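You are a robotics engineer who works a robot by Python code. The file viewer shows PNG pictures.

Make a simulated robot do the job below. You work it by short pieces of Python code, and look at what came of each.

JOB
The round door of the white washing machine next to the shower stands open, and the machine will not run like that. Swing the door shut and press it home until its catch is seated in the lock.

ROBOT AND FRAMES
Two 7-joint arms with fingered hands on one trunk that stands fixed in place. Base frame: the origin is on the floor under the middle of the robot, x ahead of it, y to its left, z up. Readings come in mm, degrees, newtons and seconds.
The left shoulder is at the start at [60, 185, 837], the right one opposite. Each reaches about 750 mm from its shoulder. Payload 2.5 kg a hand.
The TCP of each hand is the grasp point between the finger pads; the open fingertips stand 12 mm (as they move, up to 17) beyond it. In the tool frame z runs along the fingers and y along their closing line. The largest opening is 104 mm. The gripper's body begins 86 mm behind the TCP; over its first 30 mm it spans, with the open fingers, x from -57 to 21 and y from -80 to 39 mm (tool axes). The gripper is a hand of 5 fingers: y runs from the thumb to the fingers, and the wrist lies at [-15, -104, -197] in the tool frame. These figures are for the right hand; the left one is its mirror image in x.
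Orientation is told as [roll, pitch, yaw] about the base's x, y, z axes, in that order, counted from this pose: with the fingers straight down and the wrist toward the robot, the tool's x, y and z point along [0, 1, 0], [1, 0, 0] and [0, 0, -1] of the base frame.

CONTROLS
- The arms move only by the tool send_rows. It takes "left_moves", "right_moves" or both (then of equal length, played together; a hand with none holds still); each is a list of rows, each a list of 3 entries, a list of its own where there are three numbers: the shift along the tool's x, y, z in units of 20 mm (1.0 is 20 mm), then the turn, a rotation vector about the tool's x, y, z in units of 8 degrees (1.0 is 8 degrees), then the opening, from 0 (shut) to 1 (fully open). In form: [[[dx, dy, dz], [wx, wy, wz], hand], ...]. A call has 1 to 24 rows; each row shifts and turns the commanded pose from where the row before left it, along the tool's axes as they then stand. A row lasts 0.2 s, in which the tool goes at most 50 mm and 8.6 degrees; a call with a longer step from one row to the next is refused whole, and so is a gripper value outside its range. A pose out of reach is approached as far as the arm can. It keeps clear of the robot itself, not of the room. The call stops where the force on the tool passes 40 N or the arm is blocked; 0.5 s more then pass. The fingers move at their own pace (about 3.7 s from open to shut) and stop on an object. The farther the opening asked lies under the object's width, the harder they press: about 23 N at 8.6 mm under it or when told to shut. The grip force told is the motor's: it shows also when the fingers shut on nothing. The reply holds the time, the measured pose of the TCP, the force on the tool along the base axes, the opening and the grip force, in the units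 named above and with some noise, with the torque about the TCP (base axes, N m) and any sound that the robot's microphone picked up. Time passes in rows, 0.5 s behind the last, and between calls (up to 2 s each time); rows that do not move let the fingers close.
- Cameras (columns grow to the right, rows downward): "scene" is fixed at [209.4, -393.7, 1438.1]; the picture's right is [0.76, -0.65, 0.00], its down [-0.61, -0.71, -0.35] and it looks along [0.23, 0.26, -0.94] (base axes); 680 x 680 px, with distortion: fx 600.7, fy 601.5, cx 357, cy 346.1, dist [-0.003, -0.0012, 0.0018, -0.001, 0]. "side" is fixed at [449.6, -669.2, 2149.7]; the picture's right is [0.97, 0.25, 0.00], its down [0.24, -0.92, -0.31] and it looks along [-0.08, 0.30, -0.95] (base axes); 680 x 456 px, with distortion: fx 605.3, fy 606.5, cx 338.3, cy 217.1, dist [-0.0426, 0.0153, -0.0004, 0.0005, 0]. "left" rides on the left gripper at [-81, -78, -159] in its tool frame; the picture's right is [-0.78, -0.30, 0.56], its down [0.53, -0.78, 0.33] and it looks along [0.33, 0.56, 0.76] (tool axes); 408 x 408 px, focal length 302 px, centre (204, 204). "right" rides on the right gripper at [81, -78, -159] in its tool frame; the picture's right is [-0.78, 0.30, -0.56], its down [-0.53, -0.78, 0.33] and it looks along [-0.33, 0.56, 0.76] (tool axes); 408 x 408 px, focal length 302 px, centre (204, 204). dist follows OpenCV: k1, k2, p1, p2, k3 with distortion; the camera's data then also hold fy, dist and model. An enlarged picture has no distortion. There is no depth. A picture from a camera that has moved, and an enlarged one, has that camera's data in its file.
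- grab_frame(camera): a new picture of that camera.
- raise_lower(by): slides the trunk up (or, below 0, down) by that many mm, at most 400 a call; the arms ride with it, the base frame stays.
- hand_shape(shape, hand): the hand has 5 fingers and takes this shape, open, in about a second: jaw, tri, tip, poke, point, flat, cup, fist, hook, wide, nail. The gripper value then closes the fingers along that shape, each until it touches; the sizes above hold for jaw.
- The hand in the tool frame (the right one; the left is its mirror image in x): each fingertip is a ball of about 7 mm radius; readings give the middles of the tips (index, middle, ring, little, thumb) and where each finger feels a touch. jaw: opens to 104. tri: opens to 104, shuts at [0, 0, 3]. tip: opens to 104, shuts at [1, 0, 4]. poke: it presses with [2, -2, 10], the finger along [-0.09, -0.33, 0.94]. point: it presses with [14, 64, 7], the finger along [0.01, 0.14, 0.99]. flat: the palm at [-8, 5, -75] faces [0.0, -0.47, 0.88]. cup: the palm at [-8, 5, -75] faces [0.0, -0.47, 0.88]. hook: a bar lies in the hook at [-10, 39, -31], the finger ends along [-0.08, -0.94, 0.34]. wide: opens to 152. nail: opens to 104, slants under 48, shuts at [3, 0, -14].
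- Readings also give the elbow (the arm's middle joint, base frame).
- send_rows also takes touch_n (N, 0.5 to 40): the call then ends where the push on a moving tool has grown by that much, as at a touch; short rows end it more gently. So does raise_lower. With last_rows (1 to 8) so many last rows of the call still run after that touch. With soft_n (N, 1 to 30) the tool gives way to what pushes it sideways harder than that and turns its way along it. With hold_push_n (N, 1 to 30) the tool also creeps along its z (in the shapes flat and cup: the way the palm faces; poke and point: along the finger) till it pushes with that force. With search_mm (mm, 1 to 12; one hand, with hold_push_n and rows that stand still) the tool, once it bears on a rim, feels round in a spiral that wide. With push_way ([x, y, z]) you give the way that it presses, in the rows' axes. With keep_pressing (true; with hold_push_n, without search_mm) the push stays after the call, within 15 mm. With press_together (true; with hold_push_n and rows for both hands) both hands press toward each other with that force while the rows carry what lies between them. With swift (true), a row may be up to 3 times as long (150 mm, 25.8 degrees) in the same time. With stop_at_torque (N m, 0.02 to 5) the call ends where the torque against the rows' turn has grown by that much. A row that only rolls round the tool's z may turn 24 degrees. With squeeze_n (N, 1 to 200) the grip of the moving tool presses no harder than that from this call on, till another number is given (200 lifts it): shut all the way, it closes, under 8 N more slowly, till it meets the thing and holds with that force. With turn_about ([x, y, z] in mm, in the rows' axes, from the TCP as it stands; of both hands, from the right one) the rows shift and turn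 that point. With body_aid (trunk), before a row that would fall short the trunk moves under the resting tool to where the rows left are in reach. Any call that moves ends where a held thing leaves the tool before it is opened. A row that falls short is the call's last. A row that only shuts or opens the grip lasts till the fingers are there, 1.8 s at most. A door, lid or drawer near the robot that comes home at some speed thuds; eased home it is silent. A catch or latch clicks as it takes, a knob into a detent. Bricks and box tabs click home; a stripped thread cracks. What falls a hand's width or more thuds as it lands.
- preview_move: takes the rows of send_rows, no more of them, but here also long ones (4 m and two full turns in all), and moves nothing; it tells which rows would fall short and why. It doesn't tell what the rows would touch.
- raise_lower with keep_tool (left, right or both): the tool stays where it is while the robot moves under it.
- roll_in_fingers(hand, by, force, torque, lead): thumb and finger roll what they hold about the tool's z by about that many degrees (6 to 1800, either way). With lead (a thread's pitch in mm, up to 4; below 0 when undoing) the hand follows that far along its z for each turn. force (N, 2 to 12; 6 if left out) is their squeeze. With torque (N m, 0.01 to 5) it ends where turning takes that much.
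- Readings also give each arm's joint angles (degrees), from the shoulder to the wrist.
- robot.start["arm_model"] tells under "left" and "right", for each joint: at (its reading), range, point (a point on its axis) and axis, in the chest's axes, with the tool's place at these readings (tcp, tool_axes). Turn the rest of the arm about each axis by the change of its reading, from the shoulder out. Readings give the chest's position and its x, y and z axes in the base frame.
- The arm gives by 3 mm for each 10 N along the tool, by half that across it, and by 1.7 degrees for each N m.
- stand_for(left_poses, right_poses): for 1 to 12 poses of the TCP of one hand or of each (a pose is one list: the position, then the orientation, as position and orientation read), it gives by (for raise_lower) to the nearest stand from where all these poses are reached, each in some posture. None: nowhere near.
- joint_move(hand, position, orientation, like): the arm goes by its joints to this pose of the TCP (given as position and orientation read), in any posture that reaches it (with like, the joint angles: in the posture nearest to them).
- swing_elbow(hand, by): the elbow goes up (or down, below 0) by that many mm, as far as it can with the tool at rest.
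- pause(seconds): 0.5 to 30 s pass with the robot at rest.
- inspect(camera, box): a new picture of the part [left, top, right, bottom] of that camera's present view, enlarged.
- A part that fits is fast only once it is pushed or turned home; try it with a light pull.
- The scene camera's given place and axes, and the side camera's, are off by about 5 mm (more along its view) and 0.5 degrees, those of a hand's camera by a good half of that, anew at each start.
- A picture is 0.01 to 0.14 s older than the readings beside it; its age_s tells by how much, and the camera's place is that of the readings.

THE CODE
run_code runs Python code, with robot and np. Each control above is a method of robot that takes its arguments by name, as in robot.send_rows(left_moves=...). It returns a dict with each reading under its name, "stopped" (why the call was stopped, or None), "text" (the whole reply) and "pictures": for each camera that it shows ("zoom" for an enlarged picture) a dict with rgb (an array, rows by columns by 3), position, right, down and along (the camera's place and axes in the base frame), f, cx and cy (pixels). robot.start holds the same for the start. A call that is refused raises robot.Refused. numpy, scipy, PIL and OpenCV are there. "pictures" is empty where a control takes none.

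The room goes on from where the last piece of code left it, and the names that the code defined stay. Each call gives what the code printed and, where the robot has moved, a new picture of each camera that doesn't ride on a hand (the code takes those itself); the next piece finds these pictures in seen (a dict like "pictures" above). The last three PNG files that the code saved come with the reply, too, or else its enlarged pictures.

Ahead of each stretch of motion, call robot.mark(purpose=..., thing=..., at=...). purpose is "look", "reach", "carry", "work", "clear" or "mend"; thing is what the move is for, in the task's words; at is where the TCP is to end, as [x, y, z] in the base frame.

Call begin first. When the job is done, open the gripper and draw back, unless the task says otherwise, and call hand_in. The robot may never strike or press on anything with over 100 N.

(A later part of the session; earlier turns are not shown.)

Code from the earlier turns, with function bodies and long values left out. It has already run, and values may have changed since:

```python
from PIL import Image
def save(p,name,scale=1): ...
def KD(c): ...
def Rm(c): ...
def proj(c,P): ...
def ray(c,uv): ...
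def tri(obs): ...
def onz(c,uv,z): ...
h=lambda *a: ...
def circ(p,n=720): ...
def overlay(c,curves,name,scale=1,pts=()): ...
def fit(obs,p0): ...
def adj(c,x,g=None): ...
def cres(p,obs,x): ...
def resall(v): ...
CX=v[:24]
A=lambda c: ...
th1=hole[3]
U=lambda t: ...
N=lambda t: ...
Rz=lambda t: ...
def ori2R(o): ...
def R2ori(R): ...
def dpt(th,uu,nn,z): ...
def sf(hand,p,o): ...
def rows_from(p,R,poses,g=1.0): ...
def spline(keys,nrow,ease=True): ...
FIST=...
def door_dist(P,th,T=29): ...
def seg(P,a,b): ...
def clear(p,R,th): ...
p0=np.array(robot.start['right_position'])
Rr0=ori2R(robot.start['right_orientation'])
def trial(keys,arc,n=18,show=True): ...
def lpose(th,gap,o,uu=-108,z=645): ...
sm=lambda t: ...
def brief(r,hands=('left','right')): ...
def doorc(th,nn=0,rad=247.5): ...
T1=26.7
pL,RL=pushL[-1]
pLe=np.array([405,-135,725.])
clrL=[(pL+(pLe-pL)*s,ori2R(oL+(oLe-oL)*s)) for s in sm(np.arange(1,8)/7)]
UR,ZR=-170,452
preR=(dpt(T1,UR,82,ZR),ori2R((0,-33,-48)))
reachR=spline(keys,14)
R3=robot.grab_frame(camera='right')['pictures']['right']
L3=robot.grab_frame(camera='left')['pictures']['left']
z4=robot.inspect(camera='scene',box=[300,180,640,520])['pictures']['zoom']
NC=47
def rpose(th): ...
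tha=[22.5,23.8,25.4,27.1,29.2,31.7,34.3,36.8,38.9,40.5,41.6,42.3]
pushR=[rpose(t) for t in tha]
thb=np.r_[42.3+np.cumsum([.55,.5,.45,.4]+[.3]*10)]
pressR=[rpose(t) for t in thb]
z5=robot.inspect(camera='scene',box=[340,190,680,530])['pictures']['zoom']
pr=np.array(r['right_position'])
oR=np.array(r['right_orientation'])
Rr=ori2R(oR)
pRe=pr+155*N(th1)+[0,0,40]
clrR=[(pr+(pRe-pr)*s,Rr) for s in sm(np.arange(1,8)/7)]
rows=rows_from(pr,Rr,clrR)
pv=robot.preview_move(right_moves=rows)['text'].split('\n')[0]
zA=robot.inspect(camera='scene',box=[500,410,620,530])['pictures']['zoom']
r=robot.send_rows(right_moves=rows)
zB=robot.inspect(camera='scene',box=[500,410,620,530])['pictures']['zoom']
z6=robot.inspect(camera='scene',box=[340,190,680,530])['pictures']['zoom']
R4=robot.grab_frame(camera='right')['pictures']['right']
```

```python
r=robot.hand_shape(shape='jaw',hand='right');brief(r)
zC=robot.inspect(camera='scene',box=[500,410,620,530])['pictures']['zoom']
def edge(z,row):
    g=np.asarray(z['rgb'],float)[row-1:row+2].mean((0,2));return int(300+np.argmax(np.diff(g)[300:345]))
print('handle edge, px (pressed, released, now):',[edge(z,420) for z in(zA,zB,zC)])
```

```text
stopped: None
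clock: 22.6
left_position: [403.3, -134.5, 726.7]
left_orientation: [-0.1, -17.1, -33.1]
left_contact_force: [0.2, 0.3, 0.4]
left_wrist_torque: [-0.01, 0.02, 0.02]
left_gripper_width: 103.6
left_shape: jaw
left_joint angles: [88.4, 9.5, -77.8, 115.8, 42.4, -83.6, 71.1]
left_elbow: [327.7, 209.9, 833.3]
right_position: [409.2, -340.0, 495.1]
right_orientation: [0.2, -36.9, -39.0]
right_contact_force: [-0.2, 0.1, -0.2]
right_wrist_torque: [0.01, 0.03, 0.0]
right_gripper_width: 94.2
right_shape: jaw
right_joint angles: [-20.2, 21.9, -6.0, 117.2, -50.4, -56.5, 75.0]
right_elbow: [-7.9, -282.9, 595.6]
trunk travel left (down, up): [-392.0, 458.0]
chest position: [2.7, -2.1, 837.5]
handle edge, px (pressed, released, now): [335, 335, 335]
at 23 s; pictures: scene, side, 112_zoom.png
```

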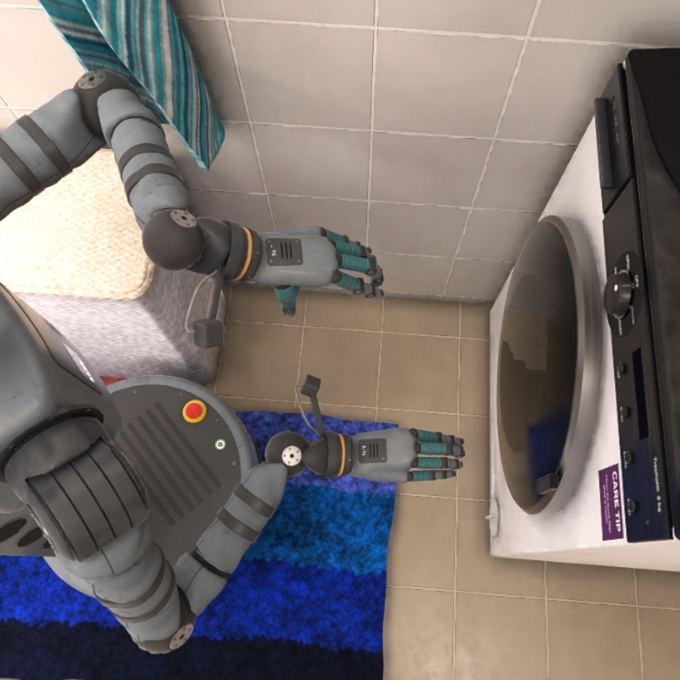

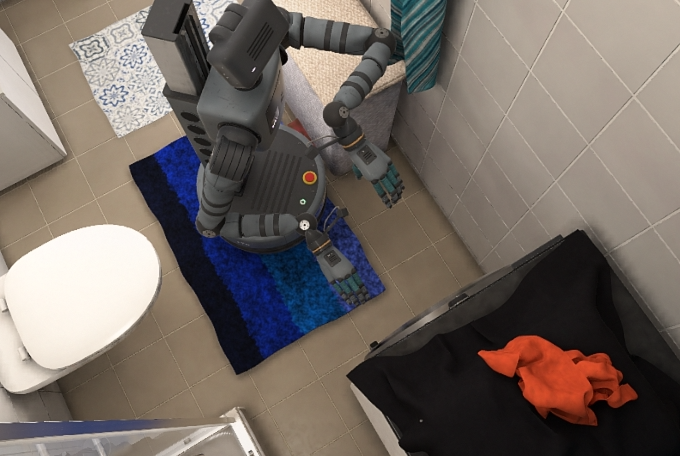

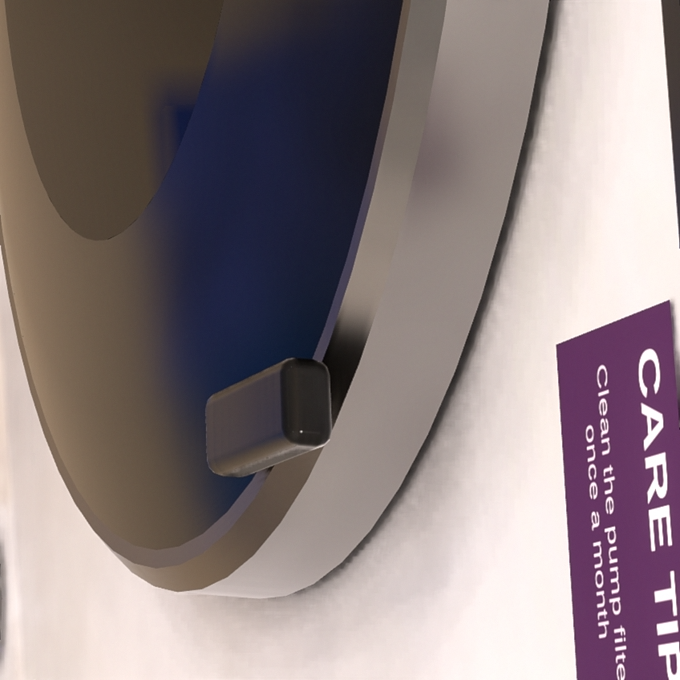

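Request:
hand_in()

```text
Handed in.
```

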